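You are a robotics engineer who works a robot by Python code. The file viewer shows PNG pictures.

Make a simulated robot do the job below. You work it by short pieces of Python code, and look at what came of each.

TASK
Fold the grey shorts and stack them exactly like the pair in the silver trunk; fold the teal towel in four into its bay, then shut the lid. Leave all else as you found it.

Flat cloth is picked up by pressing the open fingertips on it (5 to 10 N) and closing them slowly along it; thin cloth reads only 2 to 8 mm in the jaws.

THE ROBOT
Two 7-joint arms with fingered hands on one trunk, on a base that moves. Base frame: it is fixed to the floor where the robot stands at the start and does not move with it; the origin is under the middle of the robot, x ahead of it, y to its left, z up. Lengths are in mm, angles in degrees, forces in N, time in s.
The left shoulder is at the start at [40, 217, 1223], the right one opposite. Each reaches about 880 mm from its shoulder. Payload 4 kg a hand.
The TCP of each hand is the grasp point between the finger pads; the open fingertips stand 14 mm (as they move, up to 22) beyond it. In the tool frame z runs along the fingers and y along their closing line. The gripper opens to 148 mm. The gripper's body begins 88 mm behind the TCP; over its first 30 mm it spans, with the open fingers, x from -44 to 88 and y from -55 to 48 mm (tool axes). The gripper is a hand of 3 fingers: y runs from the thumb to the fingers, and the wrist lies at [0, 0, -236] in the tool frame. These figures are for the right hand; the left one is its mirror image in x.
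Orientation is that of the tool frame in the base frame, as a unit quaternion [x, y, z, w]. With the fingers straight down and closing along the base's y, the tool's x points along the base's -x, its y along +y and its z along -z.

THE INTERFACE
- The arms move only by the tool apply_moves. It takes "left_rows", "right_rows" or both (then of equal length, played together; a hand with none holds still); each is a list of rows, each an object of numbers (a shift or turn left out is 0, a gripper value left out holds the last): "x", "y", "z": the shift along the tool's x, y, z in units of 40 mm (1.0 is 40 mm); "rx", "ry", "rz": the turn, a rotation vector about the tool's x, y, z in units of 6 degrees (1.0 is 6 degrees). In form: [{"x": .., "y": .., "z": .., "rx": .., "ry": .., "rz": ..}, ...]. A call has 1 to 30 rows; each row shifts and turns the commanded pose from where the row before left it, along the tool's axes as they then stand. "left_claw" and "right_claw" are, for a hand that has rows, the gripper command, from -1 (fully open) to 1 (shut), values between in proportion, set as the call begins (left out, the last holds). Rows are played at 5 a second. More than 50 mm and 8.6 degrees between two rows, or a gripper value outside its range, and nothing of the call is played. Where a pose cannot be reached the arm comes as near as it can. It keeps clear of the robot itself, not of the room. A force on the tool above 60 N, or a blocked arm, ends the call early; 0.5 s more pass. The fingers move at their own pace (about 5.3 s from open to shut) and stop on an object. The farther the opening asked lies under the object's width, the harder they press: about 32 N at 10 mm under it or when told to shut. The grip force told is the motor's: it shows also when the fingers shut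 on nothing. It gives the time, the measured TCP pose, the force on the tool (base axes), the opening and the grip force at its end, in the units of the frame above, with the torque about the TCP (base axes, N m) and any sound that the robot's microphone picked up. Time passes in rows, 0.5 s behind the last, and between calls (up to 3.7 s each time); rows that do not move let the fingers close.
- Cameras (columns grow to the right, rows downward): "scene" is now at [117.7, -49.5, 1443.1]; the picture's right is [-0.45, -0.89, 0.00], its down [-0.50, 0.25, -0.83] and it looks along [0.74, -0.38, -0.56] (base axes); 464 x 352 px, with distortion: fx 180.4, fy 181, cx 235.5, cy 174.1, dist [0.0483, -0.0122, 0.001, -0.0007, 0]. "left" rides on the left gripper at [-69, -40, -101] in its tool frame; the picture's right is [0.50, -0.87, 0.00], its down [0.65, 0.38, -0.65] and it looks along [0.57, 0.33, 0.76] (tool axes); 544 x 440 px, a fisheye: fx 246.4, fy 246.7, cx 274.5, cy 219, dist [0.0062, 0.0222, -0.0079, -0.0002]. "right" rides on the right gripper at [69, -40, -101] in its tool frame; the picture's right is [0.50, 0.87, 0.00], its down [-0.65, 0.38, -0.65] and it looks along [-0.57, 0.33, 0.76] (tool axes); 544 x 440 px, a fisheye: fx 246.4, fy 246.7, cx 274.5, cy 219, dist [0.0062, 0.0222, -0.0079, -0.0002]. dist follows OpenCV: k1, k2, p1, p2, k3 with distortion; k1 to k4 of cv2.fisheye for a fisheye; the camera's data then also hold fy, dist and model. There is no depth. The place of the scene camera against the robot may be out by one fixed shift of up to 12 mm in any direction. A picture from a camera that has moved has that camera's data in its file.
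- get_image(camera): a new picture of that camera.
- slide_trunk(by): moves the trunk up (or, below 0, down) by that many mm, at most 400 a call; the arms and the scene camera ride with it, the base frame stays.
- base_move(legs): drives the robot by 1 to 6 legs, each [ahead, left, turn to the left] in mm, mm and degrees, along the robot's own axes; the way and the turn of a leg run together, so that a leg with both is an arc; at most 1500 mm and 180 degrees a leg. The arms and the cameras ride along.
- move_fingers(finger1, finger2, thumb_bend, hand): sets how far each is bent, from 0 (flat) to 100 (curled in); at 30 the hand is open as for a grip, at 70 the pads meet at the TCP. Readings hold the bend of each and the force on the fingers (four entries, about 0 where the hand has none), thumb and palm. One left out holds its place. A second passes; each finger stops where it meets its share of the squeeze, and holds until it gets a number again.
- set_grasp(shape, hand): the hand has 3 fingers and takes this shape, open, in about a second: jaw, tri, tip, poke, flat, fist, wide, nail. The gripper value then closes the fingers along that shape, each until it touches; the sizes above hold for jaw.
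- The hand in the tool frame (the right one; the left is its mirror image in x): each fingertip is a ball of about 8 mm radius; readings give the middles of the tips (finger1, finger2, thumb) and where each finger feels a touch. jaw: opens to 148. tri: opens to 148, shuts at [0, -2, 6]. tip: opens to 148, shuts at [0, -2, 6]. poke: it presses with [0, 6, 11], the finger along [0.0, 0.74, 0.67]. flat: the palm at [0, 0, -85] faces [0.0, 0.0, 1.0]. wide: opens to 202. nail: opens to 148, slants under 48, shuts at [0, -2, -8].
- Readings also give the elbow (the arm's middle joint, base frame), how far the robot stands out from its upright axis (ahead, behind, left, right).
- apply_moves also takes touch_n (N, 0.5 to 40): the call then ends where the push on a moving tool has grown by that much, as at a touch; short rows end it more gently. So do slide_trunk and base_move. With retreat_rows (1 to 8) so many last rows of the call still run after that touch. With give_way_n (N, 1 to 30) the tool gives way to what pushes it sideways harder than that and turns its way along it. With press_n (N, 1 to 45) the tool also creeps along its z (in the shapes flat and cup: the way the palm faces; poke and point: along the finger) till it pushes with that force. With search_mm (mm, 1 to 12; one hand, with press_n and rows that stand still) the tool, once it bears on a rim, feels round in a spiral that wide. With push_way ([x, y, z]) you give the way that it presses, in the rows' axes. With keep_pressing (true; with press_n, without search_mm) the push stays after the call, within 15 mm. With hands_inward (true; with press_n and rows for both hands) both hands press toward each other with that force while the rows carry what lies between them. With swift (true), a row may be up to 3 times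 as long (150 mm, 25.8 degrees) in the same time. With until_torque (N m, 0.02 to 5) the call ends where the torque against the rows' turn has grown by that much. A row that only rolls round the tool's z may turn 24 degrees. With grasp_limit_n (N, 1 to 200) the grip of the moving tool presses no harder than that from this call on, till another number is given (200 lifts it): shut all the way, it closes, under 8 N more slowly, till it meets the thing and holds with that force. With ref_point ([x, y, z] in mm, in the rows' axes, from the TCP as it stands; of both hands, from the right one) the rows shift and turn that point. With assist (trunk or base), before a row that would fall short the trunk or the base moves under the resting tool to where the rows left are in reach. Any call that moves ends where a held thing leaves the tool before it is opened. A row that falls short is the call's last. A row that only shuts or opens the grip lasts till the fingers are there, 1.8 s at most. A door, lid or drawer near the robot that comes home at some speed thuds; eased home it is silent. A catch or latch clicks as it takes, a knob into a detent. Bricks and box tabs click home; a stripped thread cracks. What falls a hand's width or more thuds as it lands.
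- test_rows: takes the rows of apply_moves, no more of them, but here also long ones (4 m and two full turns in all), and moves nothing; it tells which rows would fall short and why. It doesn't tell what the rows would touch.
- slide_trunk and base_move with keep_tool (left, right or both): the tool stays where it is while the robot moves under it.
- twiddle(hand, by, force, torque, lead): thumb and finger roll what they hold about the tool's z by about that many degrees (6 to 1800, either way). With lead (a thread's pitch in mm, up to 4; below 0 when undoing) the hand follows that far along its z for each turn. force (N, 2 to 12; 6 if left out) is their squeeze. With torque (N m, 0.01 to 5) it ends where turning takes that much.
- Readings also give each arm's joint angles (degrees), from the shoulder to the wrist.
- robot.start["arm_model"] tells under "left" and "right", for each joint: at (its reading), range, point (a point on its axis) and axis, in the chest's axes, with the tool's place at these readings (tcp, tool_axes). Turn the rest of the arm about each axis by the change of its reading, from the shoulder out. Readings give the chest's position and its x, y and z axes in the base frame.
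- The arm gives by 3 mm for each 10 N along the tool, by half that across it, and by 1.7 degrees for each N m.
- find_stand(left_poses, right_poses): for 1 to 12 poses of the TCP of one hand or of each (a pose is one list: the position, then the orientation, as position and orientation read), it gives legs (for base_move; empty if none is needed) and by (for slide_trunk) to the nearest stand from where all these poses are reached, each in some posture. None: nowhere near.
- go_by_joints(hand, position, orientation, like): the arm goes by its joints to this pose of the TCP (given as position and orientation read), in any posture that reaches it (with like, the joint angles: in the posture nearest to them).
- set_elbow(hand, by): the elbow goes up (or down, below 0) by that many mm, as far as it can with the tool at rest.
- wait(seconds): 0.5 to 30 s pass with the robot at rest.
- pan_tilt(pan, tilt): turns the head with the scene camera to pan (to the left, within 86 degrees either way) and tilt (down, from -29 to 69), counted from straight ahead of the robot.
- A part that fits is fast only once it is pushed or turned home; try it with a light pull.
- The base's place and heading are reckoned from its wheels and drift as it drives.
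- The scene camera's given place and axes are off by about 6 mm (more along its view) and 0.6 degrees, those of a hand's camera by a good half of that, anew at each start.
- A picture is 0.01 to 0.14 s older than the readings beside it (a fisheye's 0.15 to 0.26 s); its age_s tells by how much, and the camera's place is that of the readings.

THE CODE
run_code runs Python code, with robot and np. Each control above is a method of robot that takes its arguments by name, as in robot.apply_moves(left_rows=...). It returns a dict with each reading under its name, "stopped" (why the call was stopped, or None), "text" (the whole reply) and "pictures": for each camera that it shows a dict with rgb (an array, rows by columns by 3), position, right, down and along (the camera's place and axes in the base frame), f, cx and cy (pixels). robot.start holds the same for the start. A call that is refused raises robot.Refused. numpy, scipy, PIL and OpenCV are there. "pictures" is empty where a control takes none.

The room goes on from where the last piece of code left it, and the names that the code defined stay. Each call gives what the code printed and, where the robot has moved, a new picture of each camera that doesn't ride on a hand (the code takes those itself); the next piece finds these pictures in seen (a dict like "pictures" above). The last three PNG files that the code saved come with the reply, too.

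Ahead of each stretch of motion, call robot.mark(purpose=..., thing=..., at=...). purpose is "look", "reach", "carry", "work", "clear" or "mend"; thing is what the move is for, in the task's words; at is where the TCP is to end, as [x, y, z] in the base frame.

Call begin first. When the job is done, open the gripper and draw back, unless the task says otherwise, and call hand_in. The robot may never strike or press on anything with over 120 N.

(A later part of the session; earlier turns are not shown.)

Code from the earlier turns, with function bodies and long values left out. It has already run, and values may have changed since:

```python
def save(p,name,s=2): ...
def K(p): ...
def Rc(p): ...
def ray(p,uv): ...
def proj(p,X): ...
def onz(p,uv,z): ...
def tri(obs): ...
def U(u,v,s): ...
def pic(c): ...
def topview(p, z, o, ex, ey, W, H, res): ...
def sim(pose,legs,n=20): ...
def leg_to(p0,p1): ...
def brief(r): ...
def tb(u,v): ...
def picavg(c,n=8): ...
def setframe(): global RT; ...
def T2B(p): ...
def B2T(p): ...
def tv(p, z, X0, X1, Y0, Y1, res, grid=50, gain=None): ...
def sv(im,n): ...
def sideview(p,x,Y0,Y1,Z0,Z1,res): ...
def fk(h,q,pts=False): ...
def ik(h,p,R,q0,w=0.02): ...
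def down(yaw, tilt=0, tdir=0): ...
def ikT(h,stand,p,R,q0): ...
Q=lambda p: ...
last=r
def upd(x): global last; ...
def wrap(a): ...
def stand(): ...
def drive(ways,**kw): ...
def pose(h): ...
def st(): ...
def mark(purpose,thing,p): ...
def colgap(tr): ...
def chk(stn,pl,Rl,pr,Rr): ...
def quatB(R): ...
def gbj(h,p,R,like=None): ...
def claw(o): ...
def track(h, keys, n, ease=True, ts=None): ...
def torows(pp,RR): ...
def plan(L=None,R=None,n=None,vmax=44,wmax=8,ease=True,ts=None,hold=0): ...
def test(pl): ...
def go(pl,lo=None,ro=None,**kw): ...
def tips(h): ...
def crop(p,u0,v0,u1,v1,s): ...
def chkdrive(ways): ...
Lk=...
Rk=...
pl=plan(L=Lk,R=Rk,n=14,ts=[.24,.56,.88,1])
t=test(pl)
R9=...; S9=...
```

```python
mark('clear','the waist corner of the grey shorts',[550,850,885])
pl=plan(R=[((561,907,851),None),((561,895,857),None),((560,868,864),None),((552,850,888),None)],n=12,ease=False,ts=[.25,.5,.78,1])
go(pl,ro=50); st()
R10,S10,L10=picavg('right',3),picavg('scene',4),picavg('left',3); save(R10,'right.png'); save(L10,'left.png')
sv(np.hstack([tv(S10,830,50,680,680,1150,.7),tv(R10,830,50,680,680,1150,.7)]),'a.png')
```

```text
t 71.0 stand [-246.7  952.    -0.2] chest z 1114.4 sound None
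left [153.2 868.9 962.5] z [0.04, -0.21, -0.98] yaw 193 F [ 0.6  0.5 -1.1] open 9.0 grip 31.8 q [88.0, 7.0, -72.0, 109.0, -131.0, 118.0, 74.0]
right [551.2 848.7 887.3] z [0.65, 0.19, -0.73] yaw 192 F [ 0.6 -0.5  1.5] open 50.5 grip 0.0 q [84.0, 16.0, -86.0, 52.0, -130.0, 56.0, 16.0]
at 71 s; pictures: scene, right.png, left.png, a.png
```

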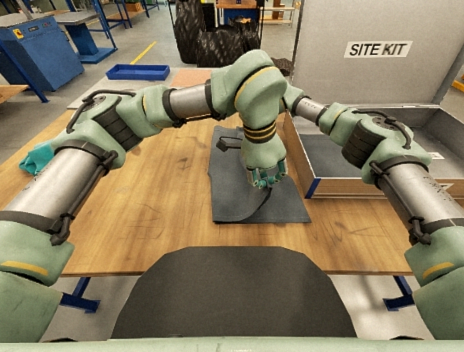

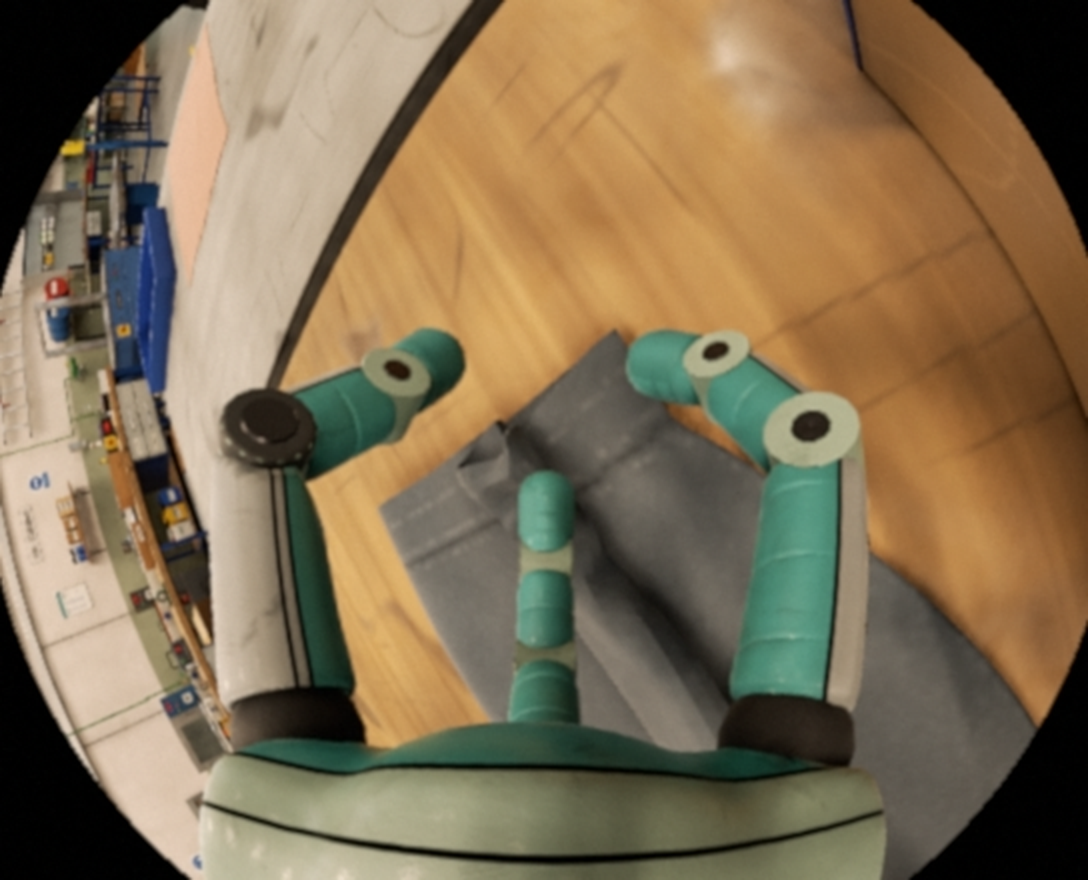

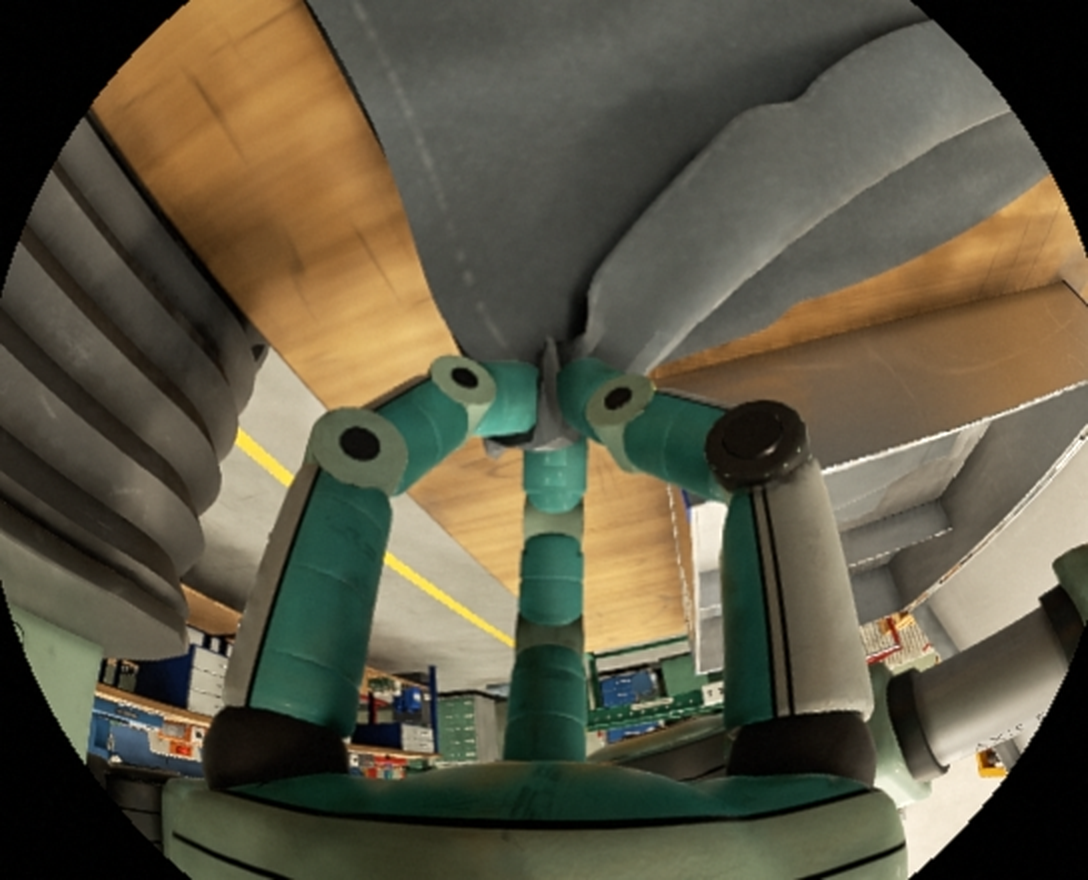

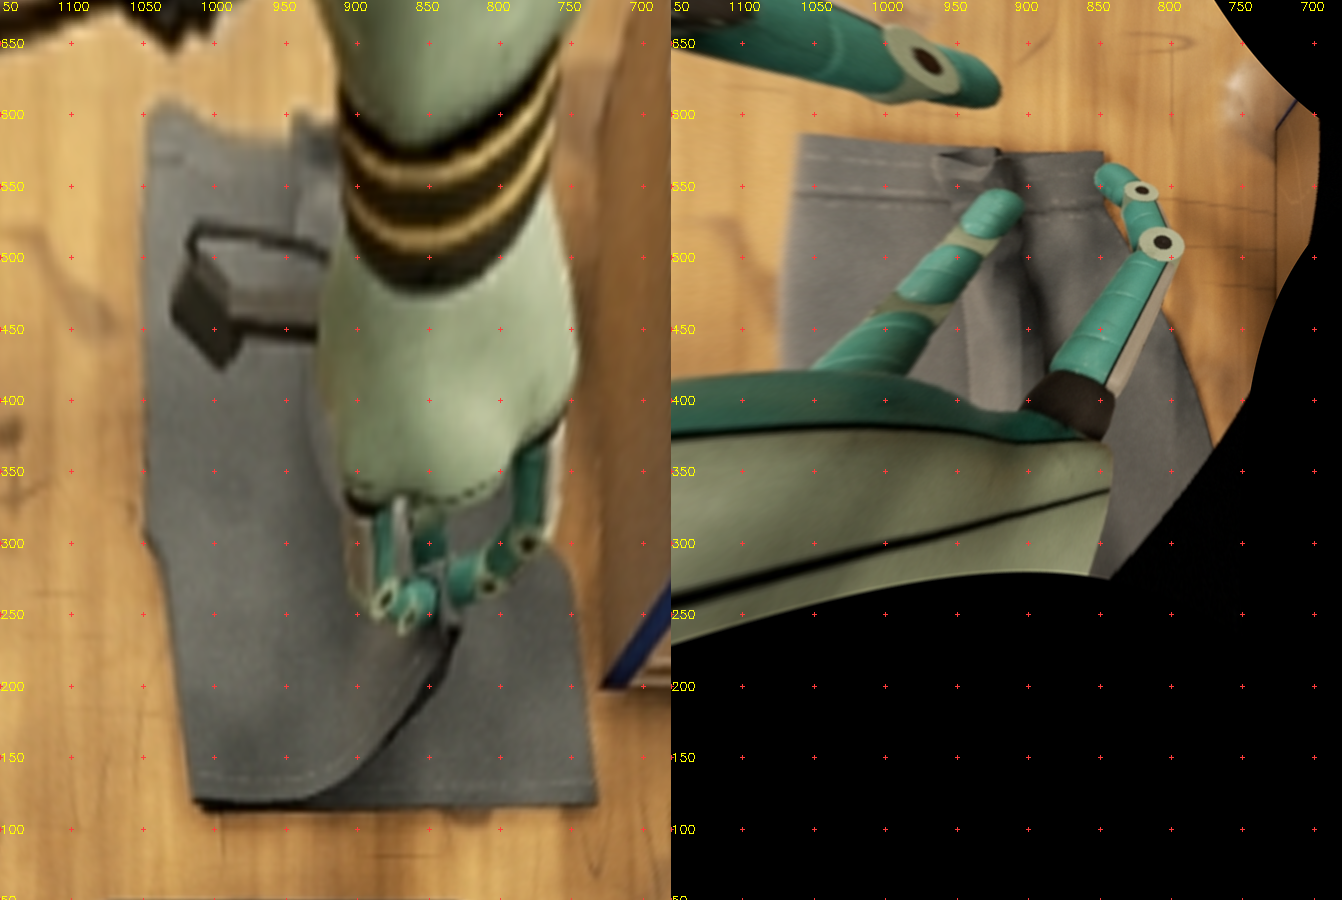

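```python
Lk=[((152,830,915),down(198,10,-85)),((151,796,868),down(204,9,-90)),((150,786,849),down(208,9,-90))]
pl=plan(L=Lk,n=7)
t=test(pl)
if 'every row is in reach' in t['text']:
    mark('work','fold the grey shorts lengthwise',[150,786,849])
    go(pl); st()
    L9,R9,S9=picavg('left',3),picavg('right',3),picavg('scene',4); save(L9,'left.png'); save(R9,'right.png'); save(S9,'scene.png',3)
```

```text
TEST every row is in reach
left fingertips at the last pose, as now bent (base frame): [[906.0, -929.0, 844.0], [902.0, -913.0, 846.0], [891.0, -926.0, 843.0]]
t 73.0 stand [-246.7  952.1   -0.2] chest z 1114.4 sound None
left [149.1 785.7 849.2] z [-0.01, -0.15, -0.99] yaw 207 F [0.2 0.9 0.2] open 9.3 grip 32.3 q [77.0, -6.0, -81.0, 92.0, -140.0, 113.0, 87.0]
right [551.1 848.8 887.5] z [0.65, 0.19, -0.73] yaw 192 F [ 0.5 -0.7  1.5] open 50.5 grip 0.1 q [84.0, 16.0, -86.0, 52.0, -130.0, 56.0, 16.0]
at 73 s; pictures: scene, left.png, right.png, scene.png
```

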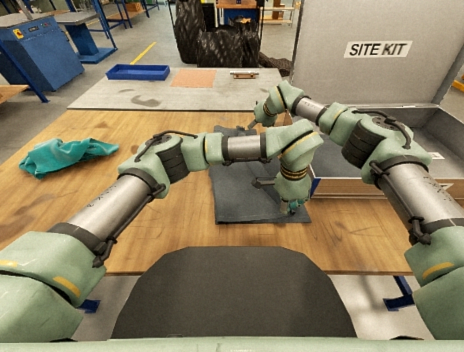

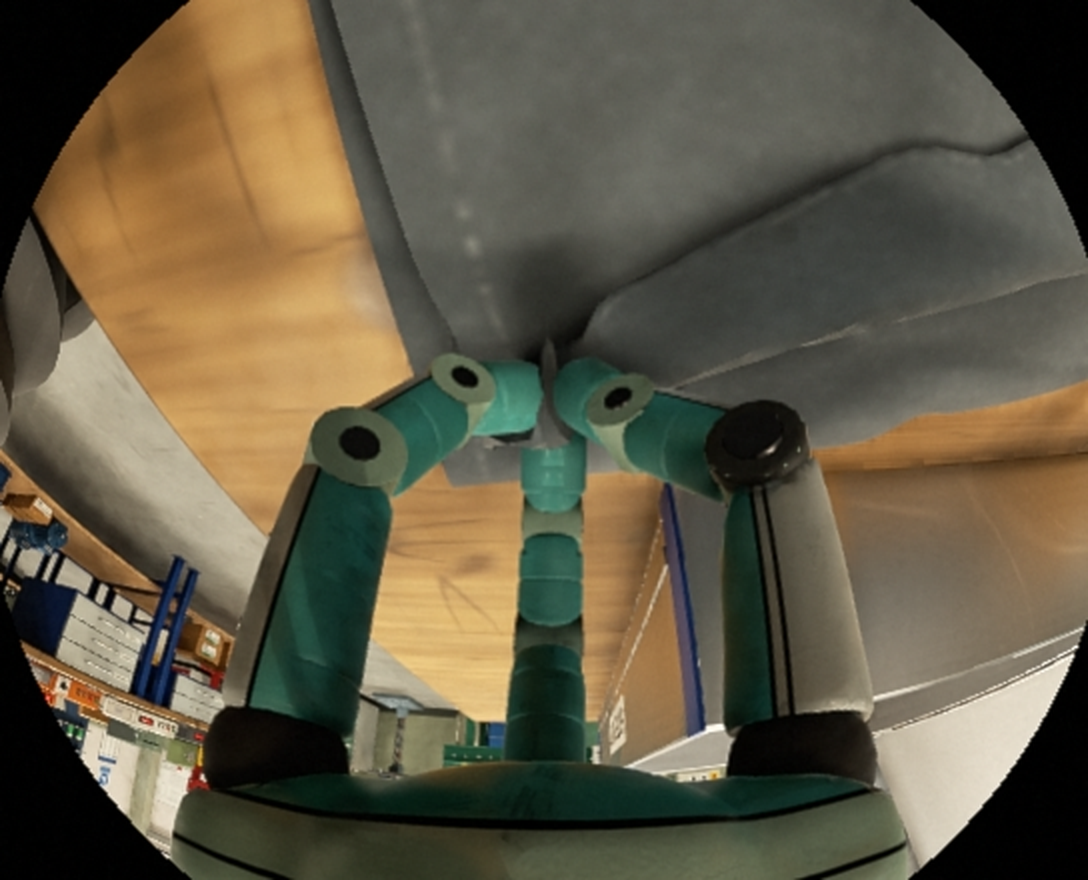

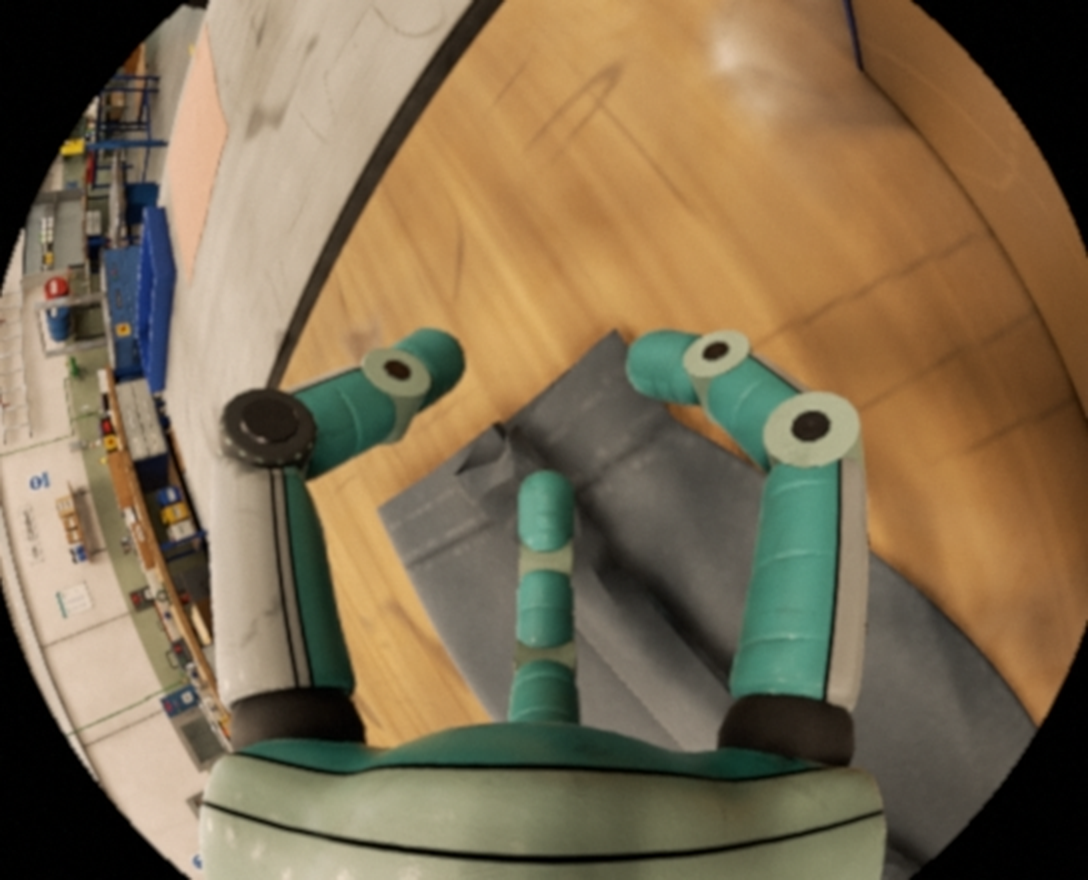

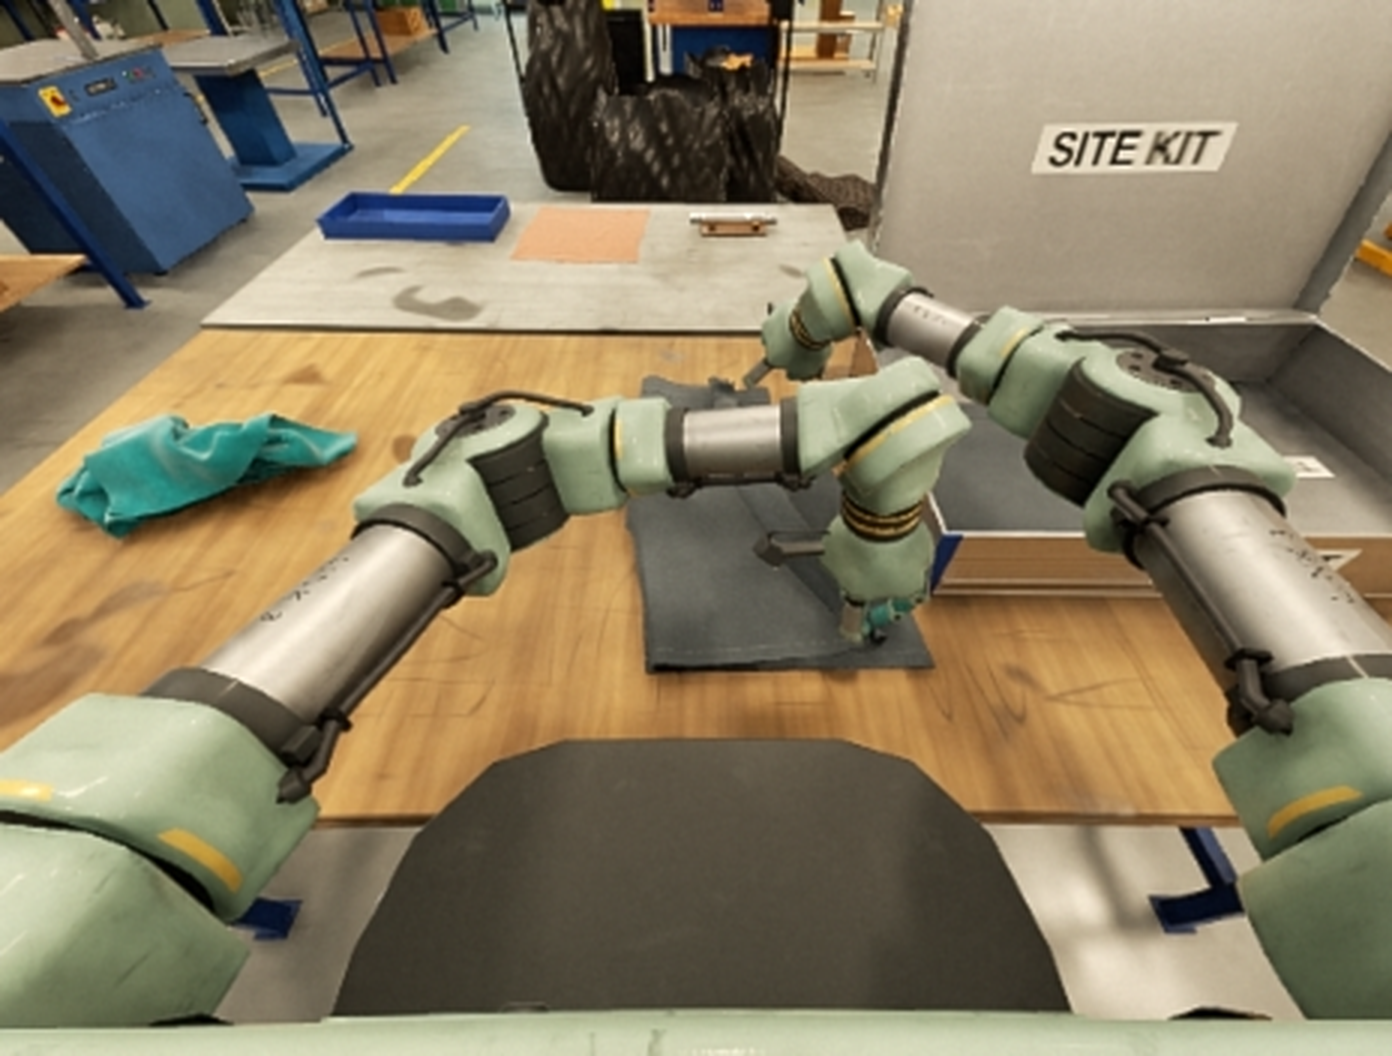

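```python
pl=plan(L=[((148,783,845),None),((143,765,843),None),((134,738,843),down(208,11,-90)),((130,738,870),None),((135,790,950),down(205,8,-90))],n=16,ease=False,ts=[.22,.42,.66,.78,1])
t=test(pl)
if 'every row is in reach' in t['text']:
    mark('clear','the hem corner of the grey shorts',[135,790,950])
    go(pl,lo=24); st()
    L9,R9,S9=picavg('left',3),picavg('right',3),picavg('scene',4); save(L9,'left.png');  save(S9,'scene.png',3)
    sv(np.hstack([tv(S9,832,50,680,680,1150,1),tv(R9,832,50,680,680,1150,1),tv(L9,832,50,680,680,1150,1)]),'a.png')
```

```text
TEST every row is in reach
left fingertips at the last pose, as now bent (base frame): [[918.0, -938.0, 944.0], [915.0, -921.0, 947.0], [903.0, -933.0, 944.0]]
t 77.6 stand [-246.7  952.    -0.2] chest z 1110.9 sound None
left [134.8 791.7 949.4] z [-0.0, -0.14, -0.99] yaw 205 F [-0.3 -0.3 -0.2] open 22.6 grip 0.1 q [90.0, -6.0, -76.0, 95.0, -130.0, 118.0, 87.0]
right [551.1 848.7 887.5] z [0.66, 0.19, -0.73] yaw 192 F [ 0.6 -0.7  1.6] open 50.5 grip 0.0 q [84.0, 16.0, -86.0, 53.0, -130.0, 57.0, 16.0]
at 78 s; pictures: scene, left.png, scene.png, a.png
```

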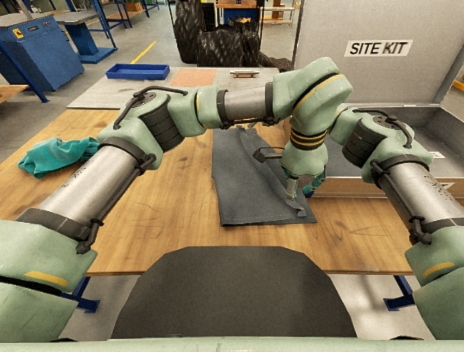

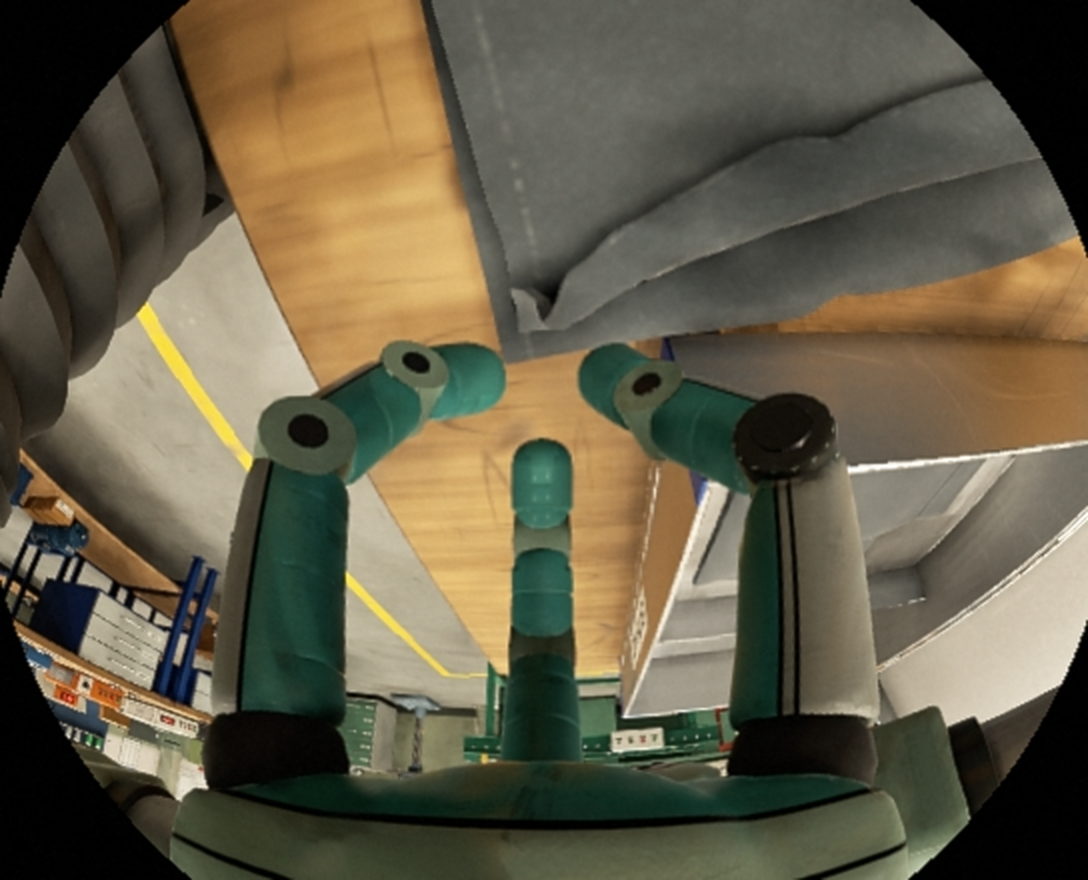

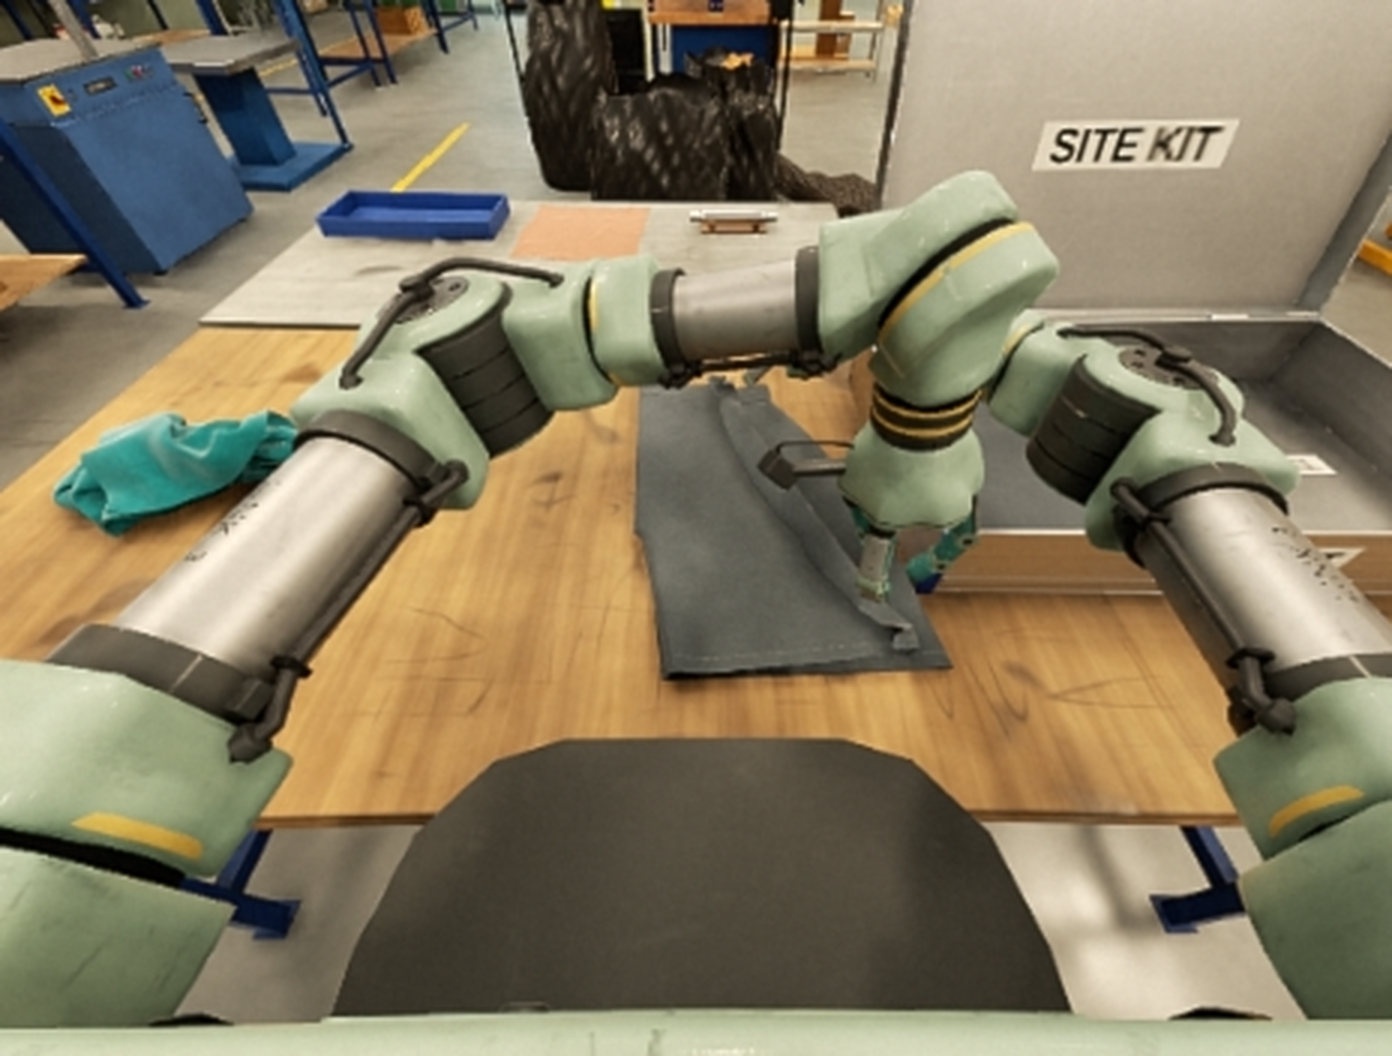

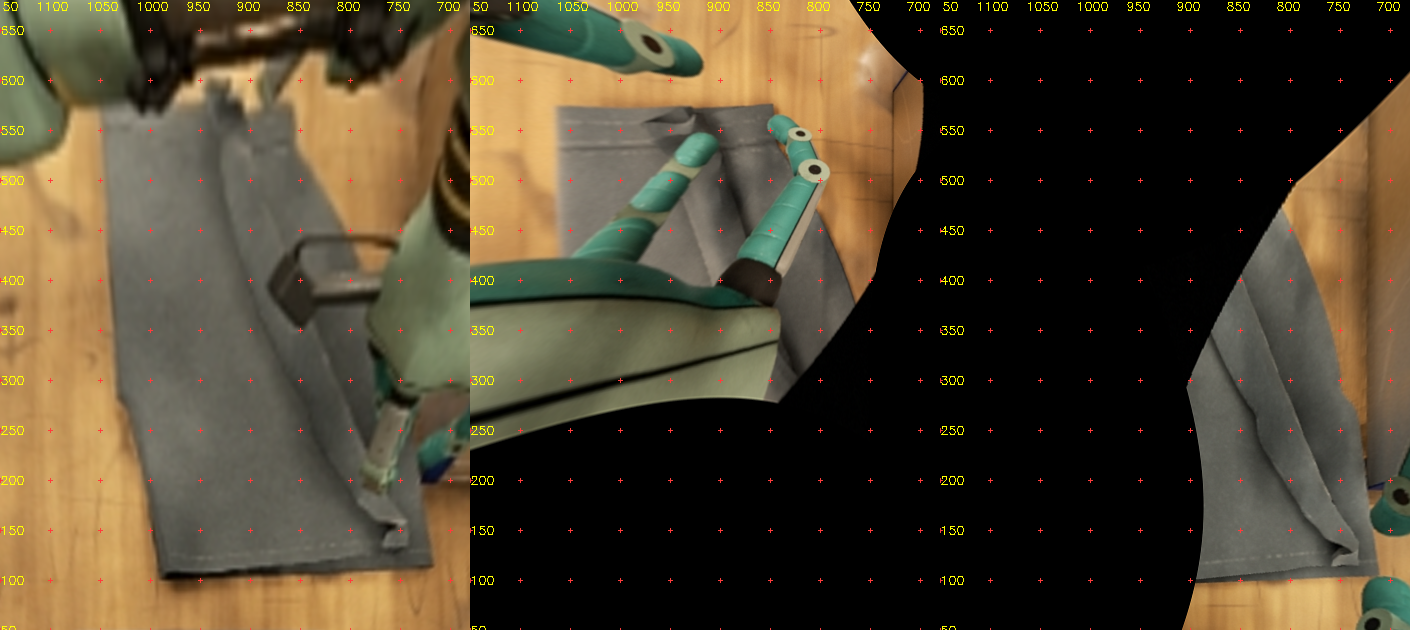

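```python
Rl=down(155,6,95); Rr=down(230)
pl=plan(L=[((220,960,950),None),((325,1038,900),Rl)],R=[((480,830,935),down(205,25,16)),((384,820,925),Rr)],n=14)
t=test(pl)
if 'every row is in reach' in t['text']:
    mark('mend','the turned-back side of the grey shorts',[384,820,830])
    go(pl,lo=148,ro=148)
    upd(robot.move_fingers(hand='right',finger1=88,finger2=17,thumb_bend=17))
    st(); print(last['right_fingertips'],last['right_bend'],tips('right'),tips('left'))
    L9,R9,S9=picavg('left',3),picavg('right',3),picavg('scene',4); save(L9,'left.png');  save(R9,'right.png')
    sv(np.hstack([tv(S9,834,50,680,680,1150,1),tv(R9,834,50,680,680,1150,1),tv(L9,834,50,680,680,1150,1)]),'a.png')
```

```text
TEST every row is in reach
left fingertips at the last pose, as now bent (base frame): [[665.0, -1142.0, 897.0], [686.0, -1116.0, 894.0], [652.0, -1110.0, 894.0]]
right fingertips at the last pose, as now bent (base frame): [[665.0, -863.0, 919.0], [698.0, -910.0, 919.0], [640.0, -916.0, 919.0]]
t 83.2 stand [-246.7  952.    -0.2] chest z 1113.1 sound None
left [ 325.6 1037.1  901.4] z [-0.01, 0.1, -0.99] yaw 155 F [ 0.5 -0.2  0.2] open 147.6 grip 0.1 q [97.0, 16.0, -98.0, 75.0, -120.0, 111.0, -2.0]
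right [383.  820.  924.6] z [0.0, 0.0, -1.0] yaw 230 F [0.1 0.3 0.6] open 82.1 grip 0.0 q [101.0, 16.0, -104.0, 58.0, -108.0, 104.0, -42.0]
[[0.1, -0.1, -1.4], [-84.1, 49.3, -1.5], [0.8, -97.4, -2.5]] [75.0, 17.0, 29.0] [[383.2 820.  926. ]
 [286.9 836.4 926.1]
 [446.3 894.  927.3]] [[ 318.6 1119.2  902.7]
 [ 259.1  991.7  890.7]
 [ 400.2 1003.1  891.3]]
at 83 s; pictures: scene, left.png, right.png, a.png
```

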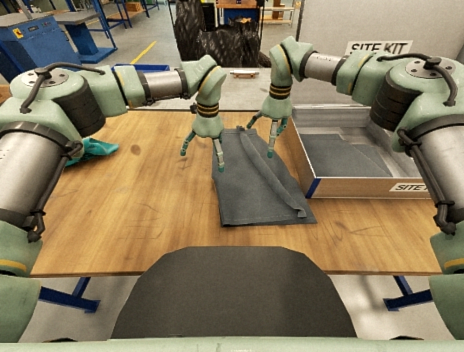

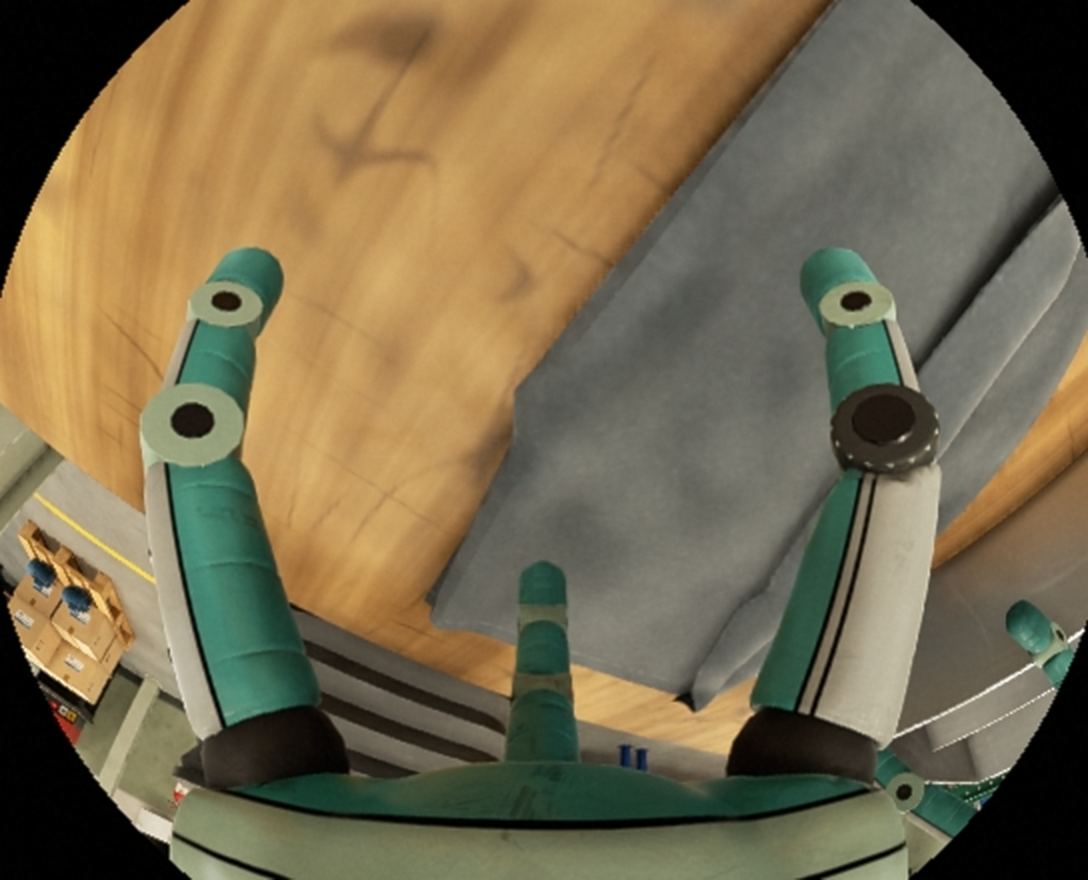

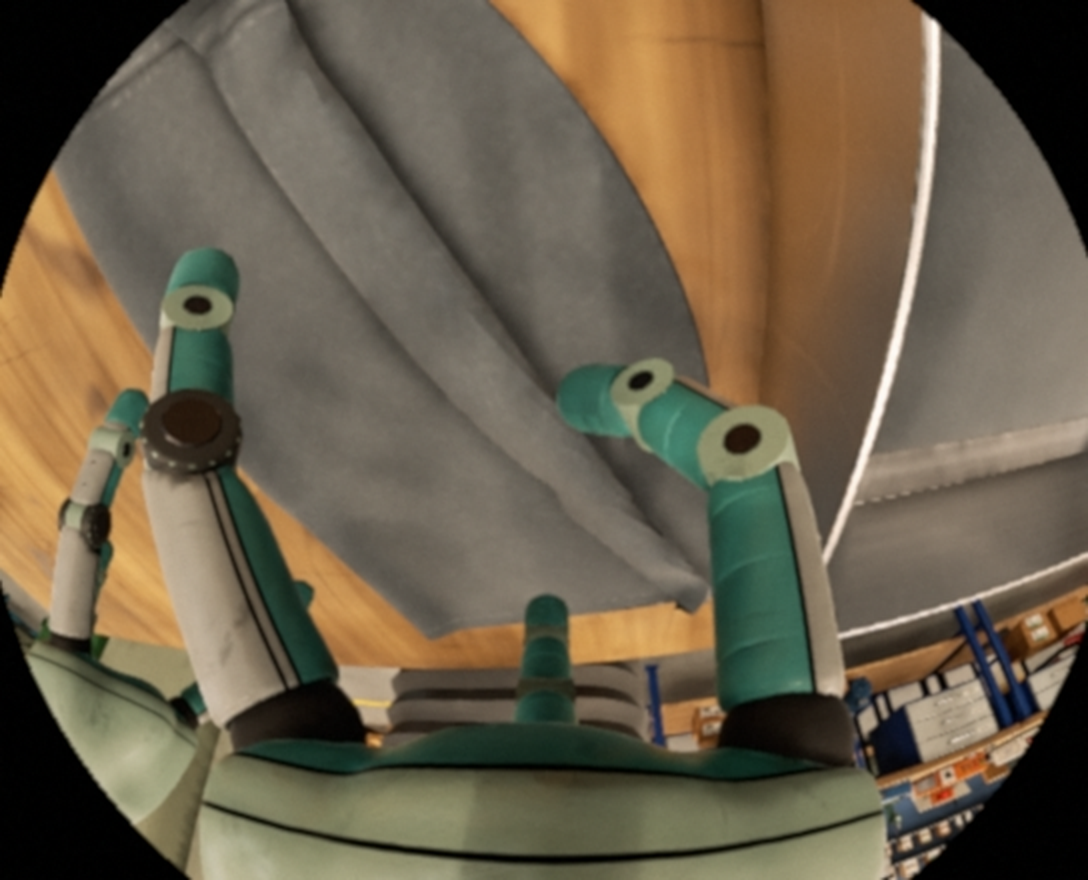

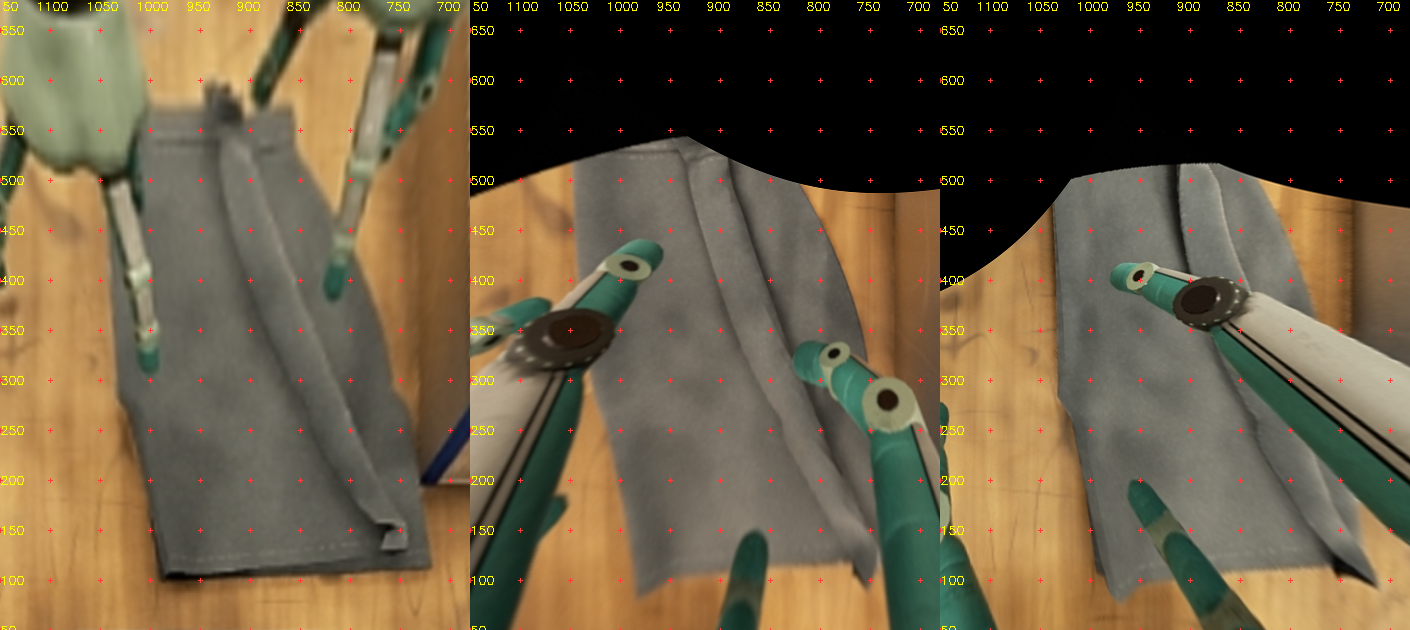

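```python
Rr=down(230,8,290)
ft=np.array(last['right_fingertips']); mid=(ft[1]+ft[2])/2
pr=np.array([366.5,872,850])-Rr@mid
pL,RL=pose('left')
pl=plan(L=[(pL+[0,0,-47],None)],R=[(pr,Rr)],n=4)
t=test(pl)
if 'every row is in reach' in t['text']:
    go(pl); st(); print(tips('right'),last['right_bend'])
    go(dict(right_rows=[{}]*10),press_n=3,keep_pressing=True); st(); print(tips('right'),tips('left'))
```

```text
TEST every row is in reach
left fingertips at the last pose, as now bent (base frame): [[654.0, -1203.0, 856.0], [744.0, -1094.0, 843.0], [604.0, -1070.0, 844.0]]
right fingertips at the last pose, as now bent (base frame): [[666.0, -903.0, 857.0], [754.0, -943.0, 849.0], [587.0, -959.0, 850.0]]
t 84.6 stand [-246.7  952.    -0.2] chest z 1113.1 sound None
left [ 326.3 1037.6  854.1] z [-0.01, 0.1, -1.0] yaw 155 F [0.3 0.2 0.6] open 147.6 grip 0.1 q [92.0, 16.0, -99.0, 75.0, -122.0, 106.0, 1.0]
right [382.5 826.7 854.4] z [0.05, -0.13, -0.99] yaw 230 F [ 0.  -0.1  0.3] open 80.3 grip 0.0 q [96.0, 12.0, -108.0, 61.0, -114.0, 98.0, -32.0]
[[375.7 845.  875.2]
 [286.6 843.1 848.9]
 [447.3 903.5 850.6]] [88.0, 17.0, 23.0]
t 87.0 stand [-246.7  952.    -0.2] chest z 1113.1 sound None
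left [ 325.9 1037.6  854. ] z [-0.01, 0.1, -1.0] yaw 155 F [0.5 0.1 0.4] open 147.6 grip 0.0 q [92.0, 16.0, -99.0, 75.0, -122.0, 106.0, 1.0]
right [383.  825.7 843.9] z [0.05, -0.14, -0.99] yaw 230 F [0.4 0.2 0.7] open 80.3 grip 0.1 q [95.0, 12.0, -108.0, 61.0, -114.0, 97.0, -32.0]
[[376.2 844.  864.7]
 [287.  842.1 838.4]
 [447.8 902.5 839.9]] [[ 319.  1119.7  855.1]
 [ 259.5  992.2  843.3]
 [ 400.6 1003.6  844.1]]
at 87 s; pictures: scene
```

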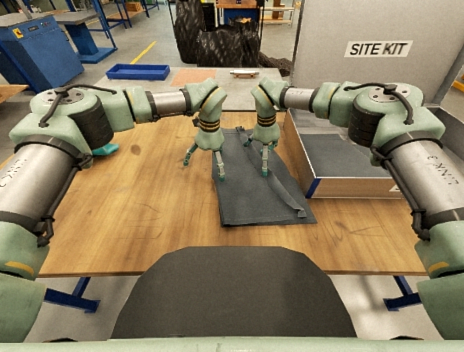

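```python
go(dict(left_rows=[{}]*7),press_n=9); st(); print(tips('right'),tips('left')); print(last['text'][-400:])
```

```text
t 89.0 stand [-246.7  952.1   -0.2] chest z 1113.1 sound None
left [ 326.2 1038.9  841.2] z [-0.0, 0.09, -1.0] yaw 155 F [-0.4  0.5  8.9] open 147.9 grip 0.1 q [91.0, 16.0, -99.0, 75.0, -123.0, 105.0, 1.0]
right [382.9 825.3 841.1] z [0.05, -0.14, -0.99] yaw 230 F [0.6 0.2 1.5] open 79.8 grip 0.2 q [94.0, 12.0, -108.0, 60.0, -114.0, 97.0, -32.0]
[[376.1 843.7 861.9]
 [287.4 841.6 835.8]
 [447.6 902.1 837. ]] [[ 319.2 1121.   841.5]
 [ 257.   992.2  831.2]
 [ 400.9 1004.8  831.6]]
 [922.0, -821.0, 1133.0]
left joints allow a turn about the tool's z of: [170.0, -190.0]
trunk travel left (down, up): [-282.0, 224.0]
robot x, y, heading: [1243.1, -1184.2, 165.1]
stands out: [730.0, 280.0, 360.0, 340.0]
chest position: [1238.5, -1180.5, 1113.1]
chest axes: [[-0.9665, 0.2568, -0.0044], [-0.2568, -0.9665, -0.0001], [-0.0043, 0.001, 1.0]]
head pan, tilt: [0.1, 47.9]
stops so far: 1
at 89 s; pictures: scene
```

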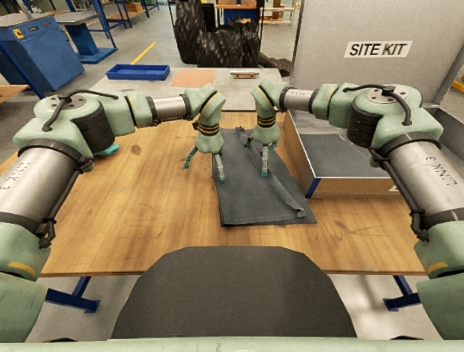

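```python
pL,RL=pose('left')
go(plan(L=[(pL+[-7,58,0],None)],n=8),press_n=9); st(); print(tips('right'),tips('left'))
L9,R9,S9=picavg('left',3),picavg('right',3),picavg('scene',4);  save(R9,'right.png')
sv(np.hstack([tv(S9,832,50,680,680,1200,.8),tv(R9,832,50,680,680,1200,.8)]),'a.png')
```

```text
t 91.2 stand [-246.7  952.1   -0.2] chest z 1113.1 sound None
left [ 318.6 1096.9  837.6] z [-0.01, 0.1, -1.0] yaw 155 F [-0.6 -1.4  2.8] open 147.6 grip 0.1 q [91.0, 24.0, -100.0, 82.0, -123.0, 104.0, 0.0]
right [383.4 824.9 839.7] z [0.05, -0.13, -0.99] yaw 230 F [-0.2  0.3  2.8] open 79.8 grip 0.1 q [94.0, 12.0, -108.0, 60.0, -114.0, 97.0, -32.0]
[[376.6 843.2 860.5]
 [287.5 841.4 834.5]
 [448.2 901.8 835.8]] [[ 311.6 1179.   838.5]
 [ 252.1 1051.1  828. ]
 [ 391.5 1063.6  827.7]]
at 91 s; pictures: scene, right.png, a.png
```

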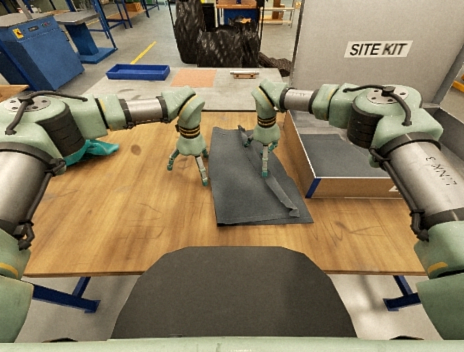

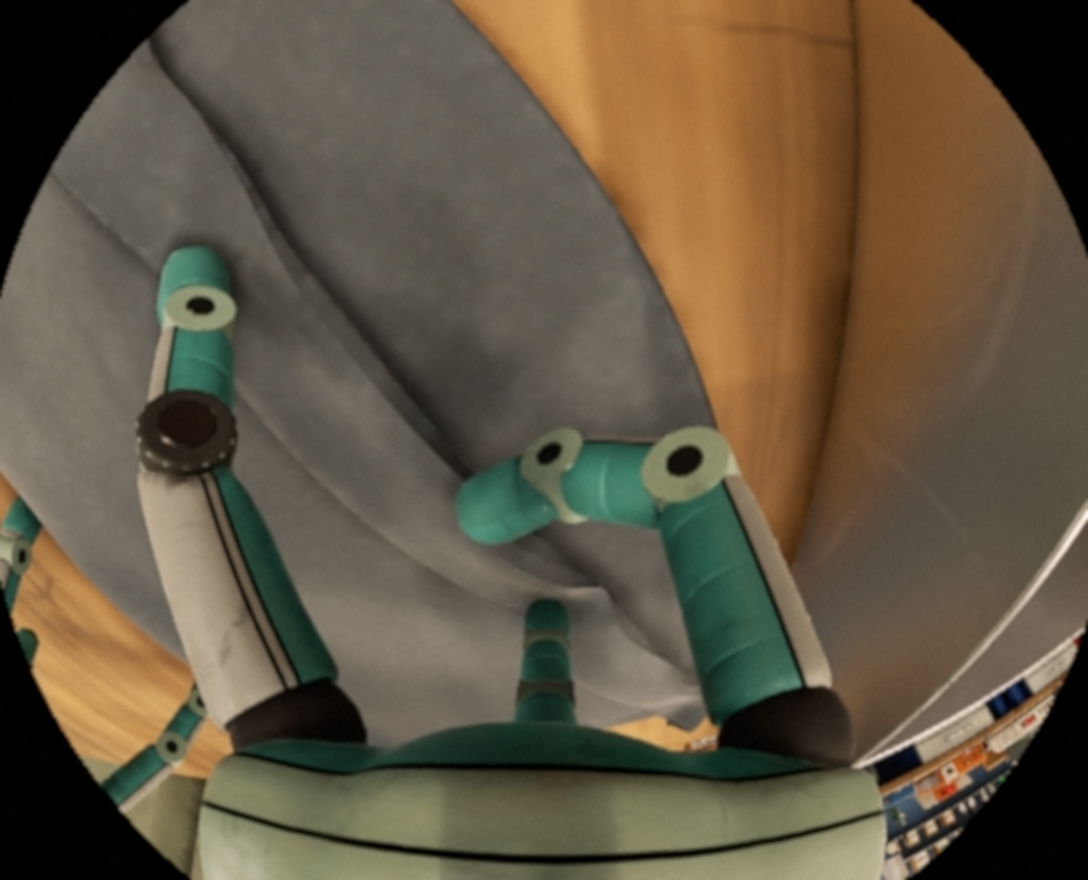

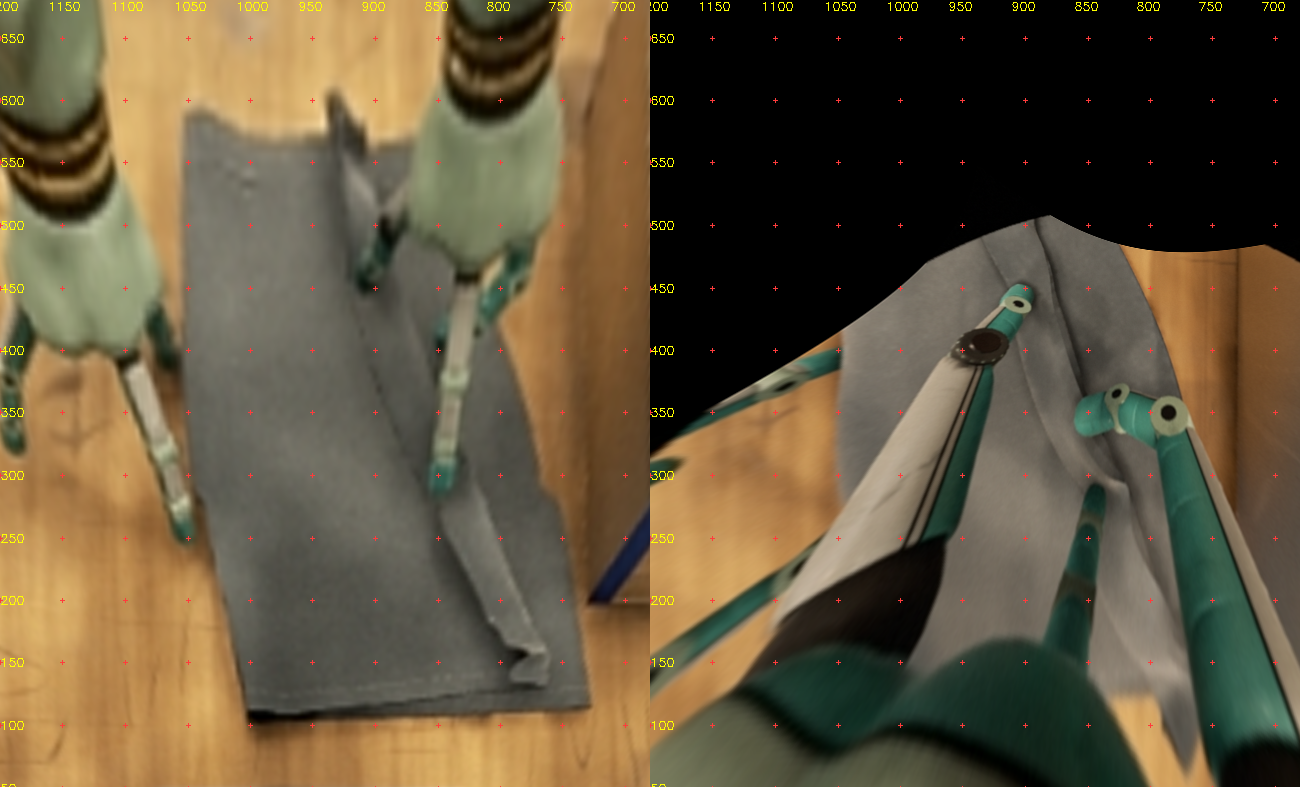

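```python
pL,RL=pose('left')
Rl=down(152,7,92)
pl=plan(L=[(pL+[0,0,28],None),((305,1040,872),Rl)],n=8,hold=9)
mark('reach','the centre fold of the grey shorts',[303,1035,838])
go(pl,lo=45); st(); print(tips('left'),tips('right'))
L9,S9=picavg('left',3),picavg('scene',4);  save(L9,'left.png')
sv(np.hstack([tv(S9,826,50,680,680,1200,.8),tv(L9,826,50,680,680,1200,.8)]),'a.png')
```

```text
t 94.6 stand [-246.7  952.    -0.2] chest z 1113.1 sound None
left [ 304.9 1040.4  870.3] z [-0.0, 0.13, -0.99] yaw 152 F [0.4 0.1 0.3] open 44.9 grip 0.0 q [95.0, 17.0, -100.0, 82.0, -122.0, 108.0, 1.0]
right [383.5 825.  839.5] z [0.05, -0.13, -0.99] yaw 230 F [-0.   0.1  3.2] open 79.8 grip 0.0 q [94.0, 12.0, -108.0, 60.0, -114.0, 97.0, -32.0]
[[ 304.1 1071.   868.8]
 [ 279.2 1025.4  861.9]
 [ 331.7 1026.3  862.5]] [[376.7 843.3 860.3]
 [287.6 841.5 834.3]
 [448.3 901.8 835.6]]
at 95 s; pictures: scene, left.png, a.png
```

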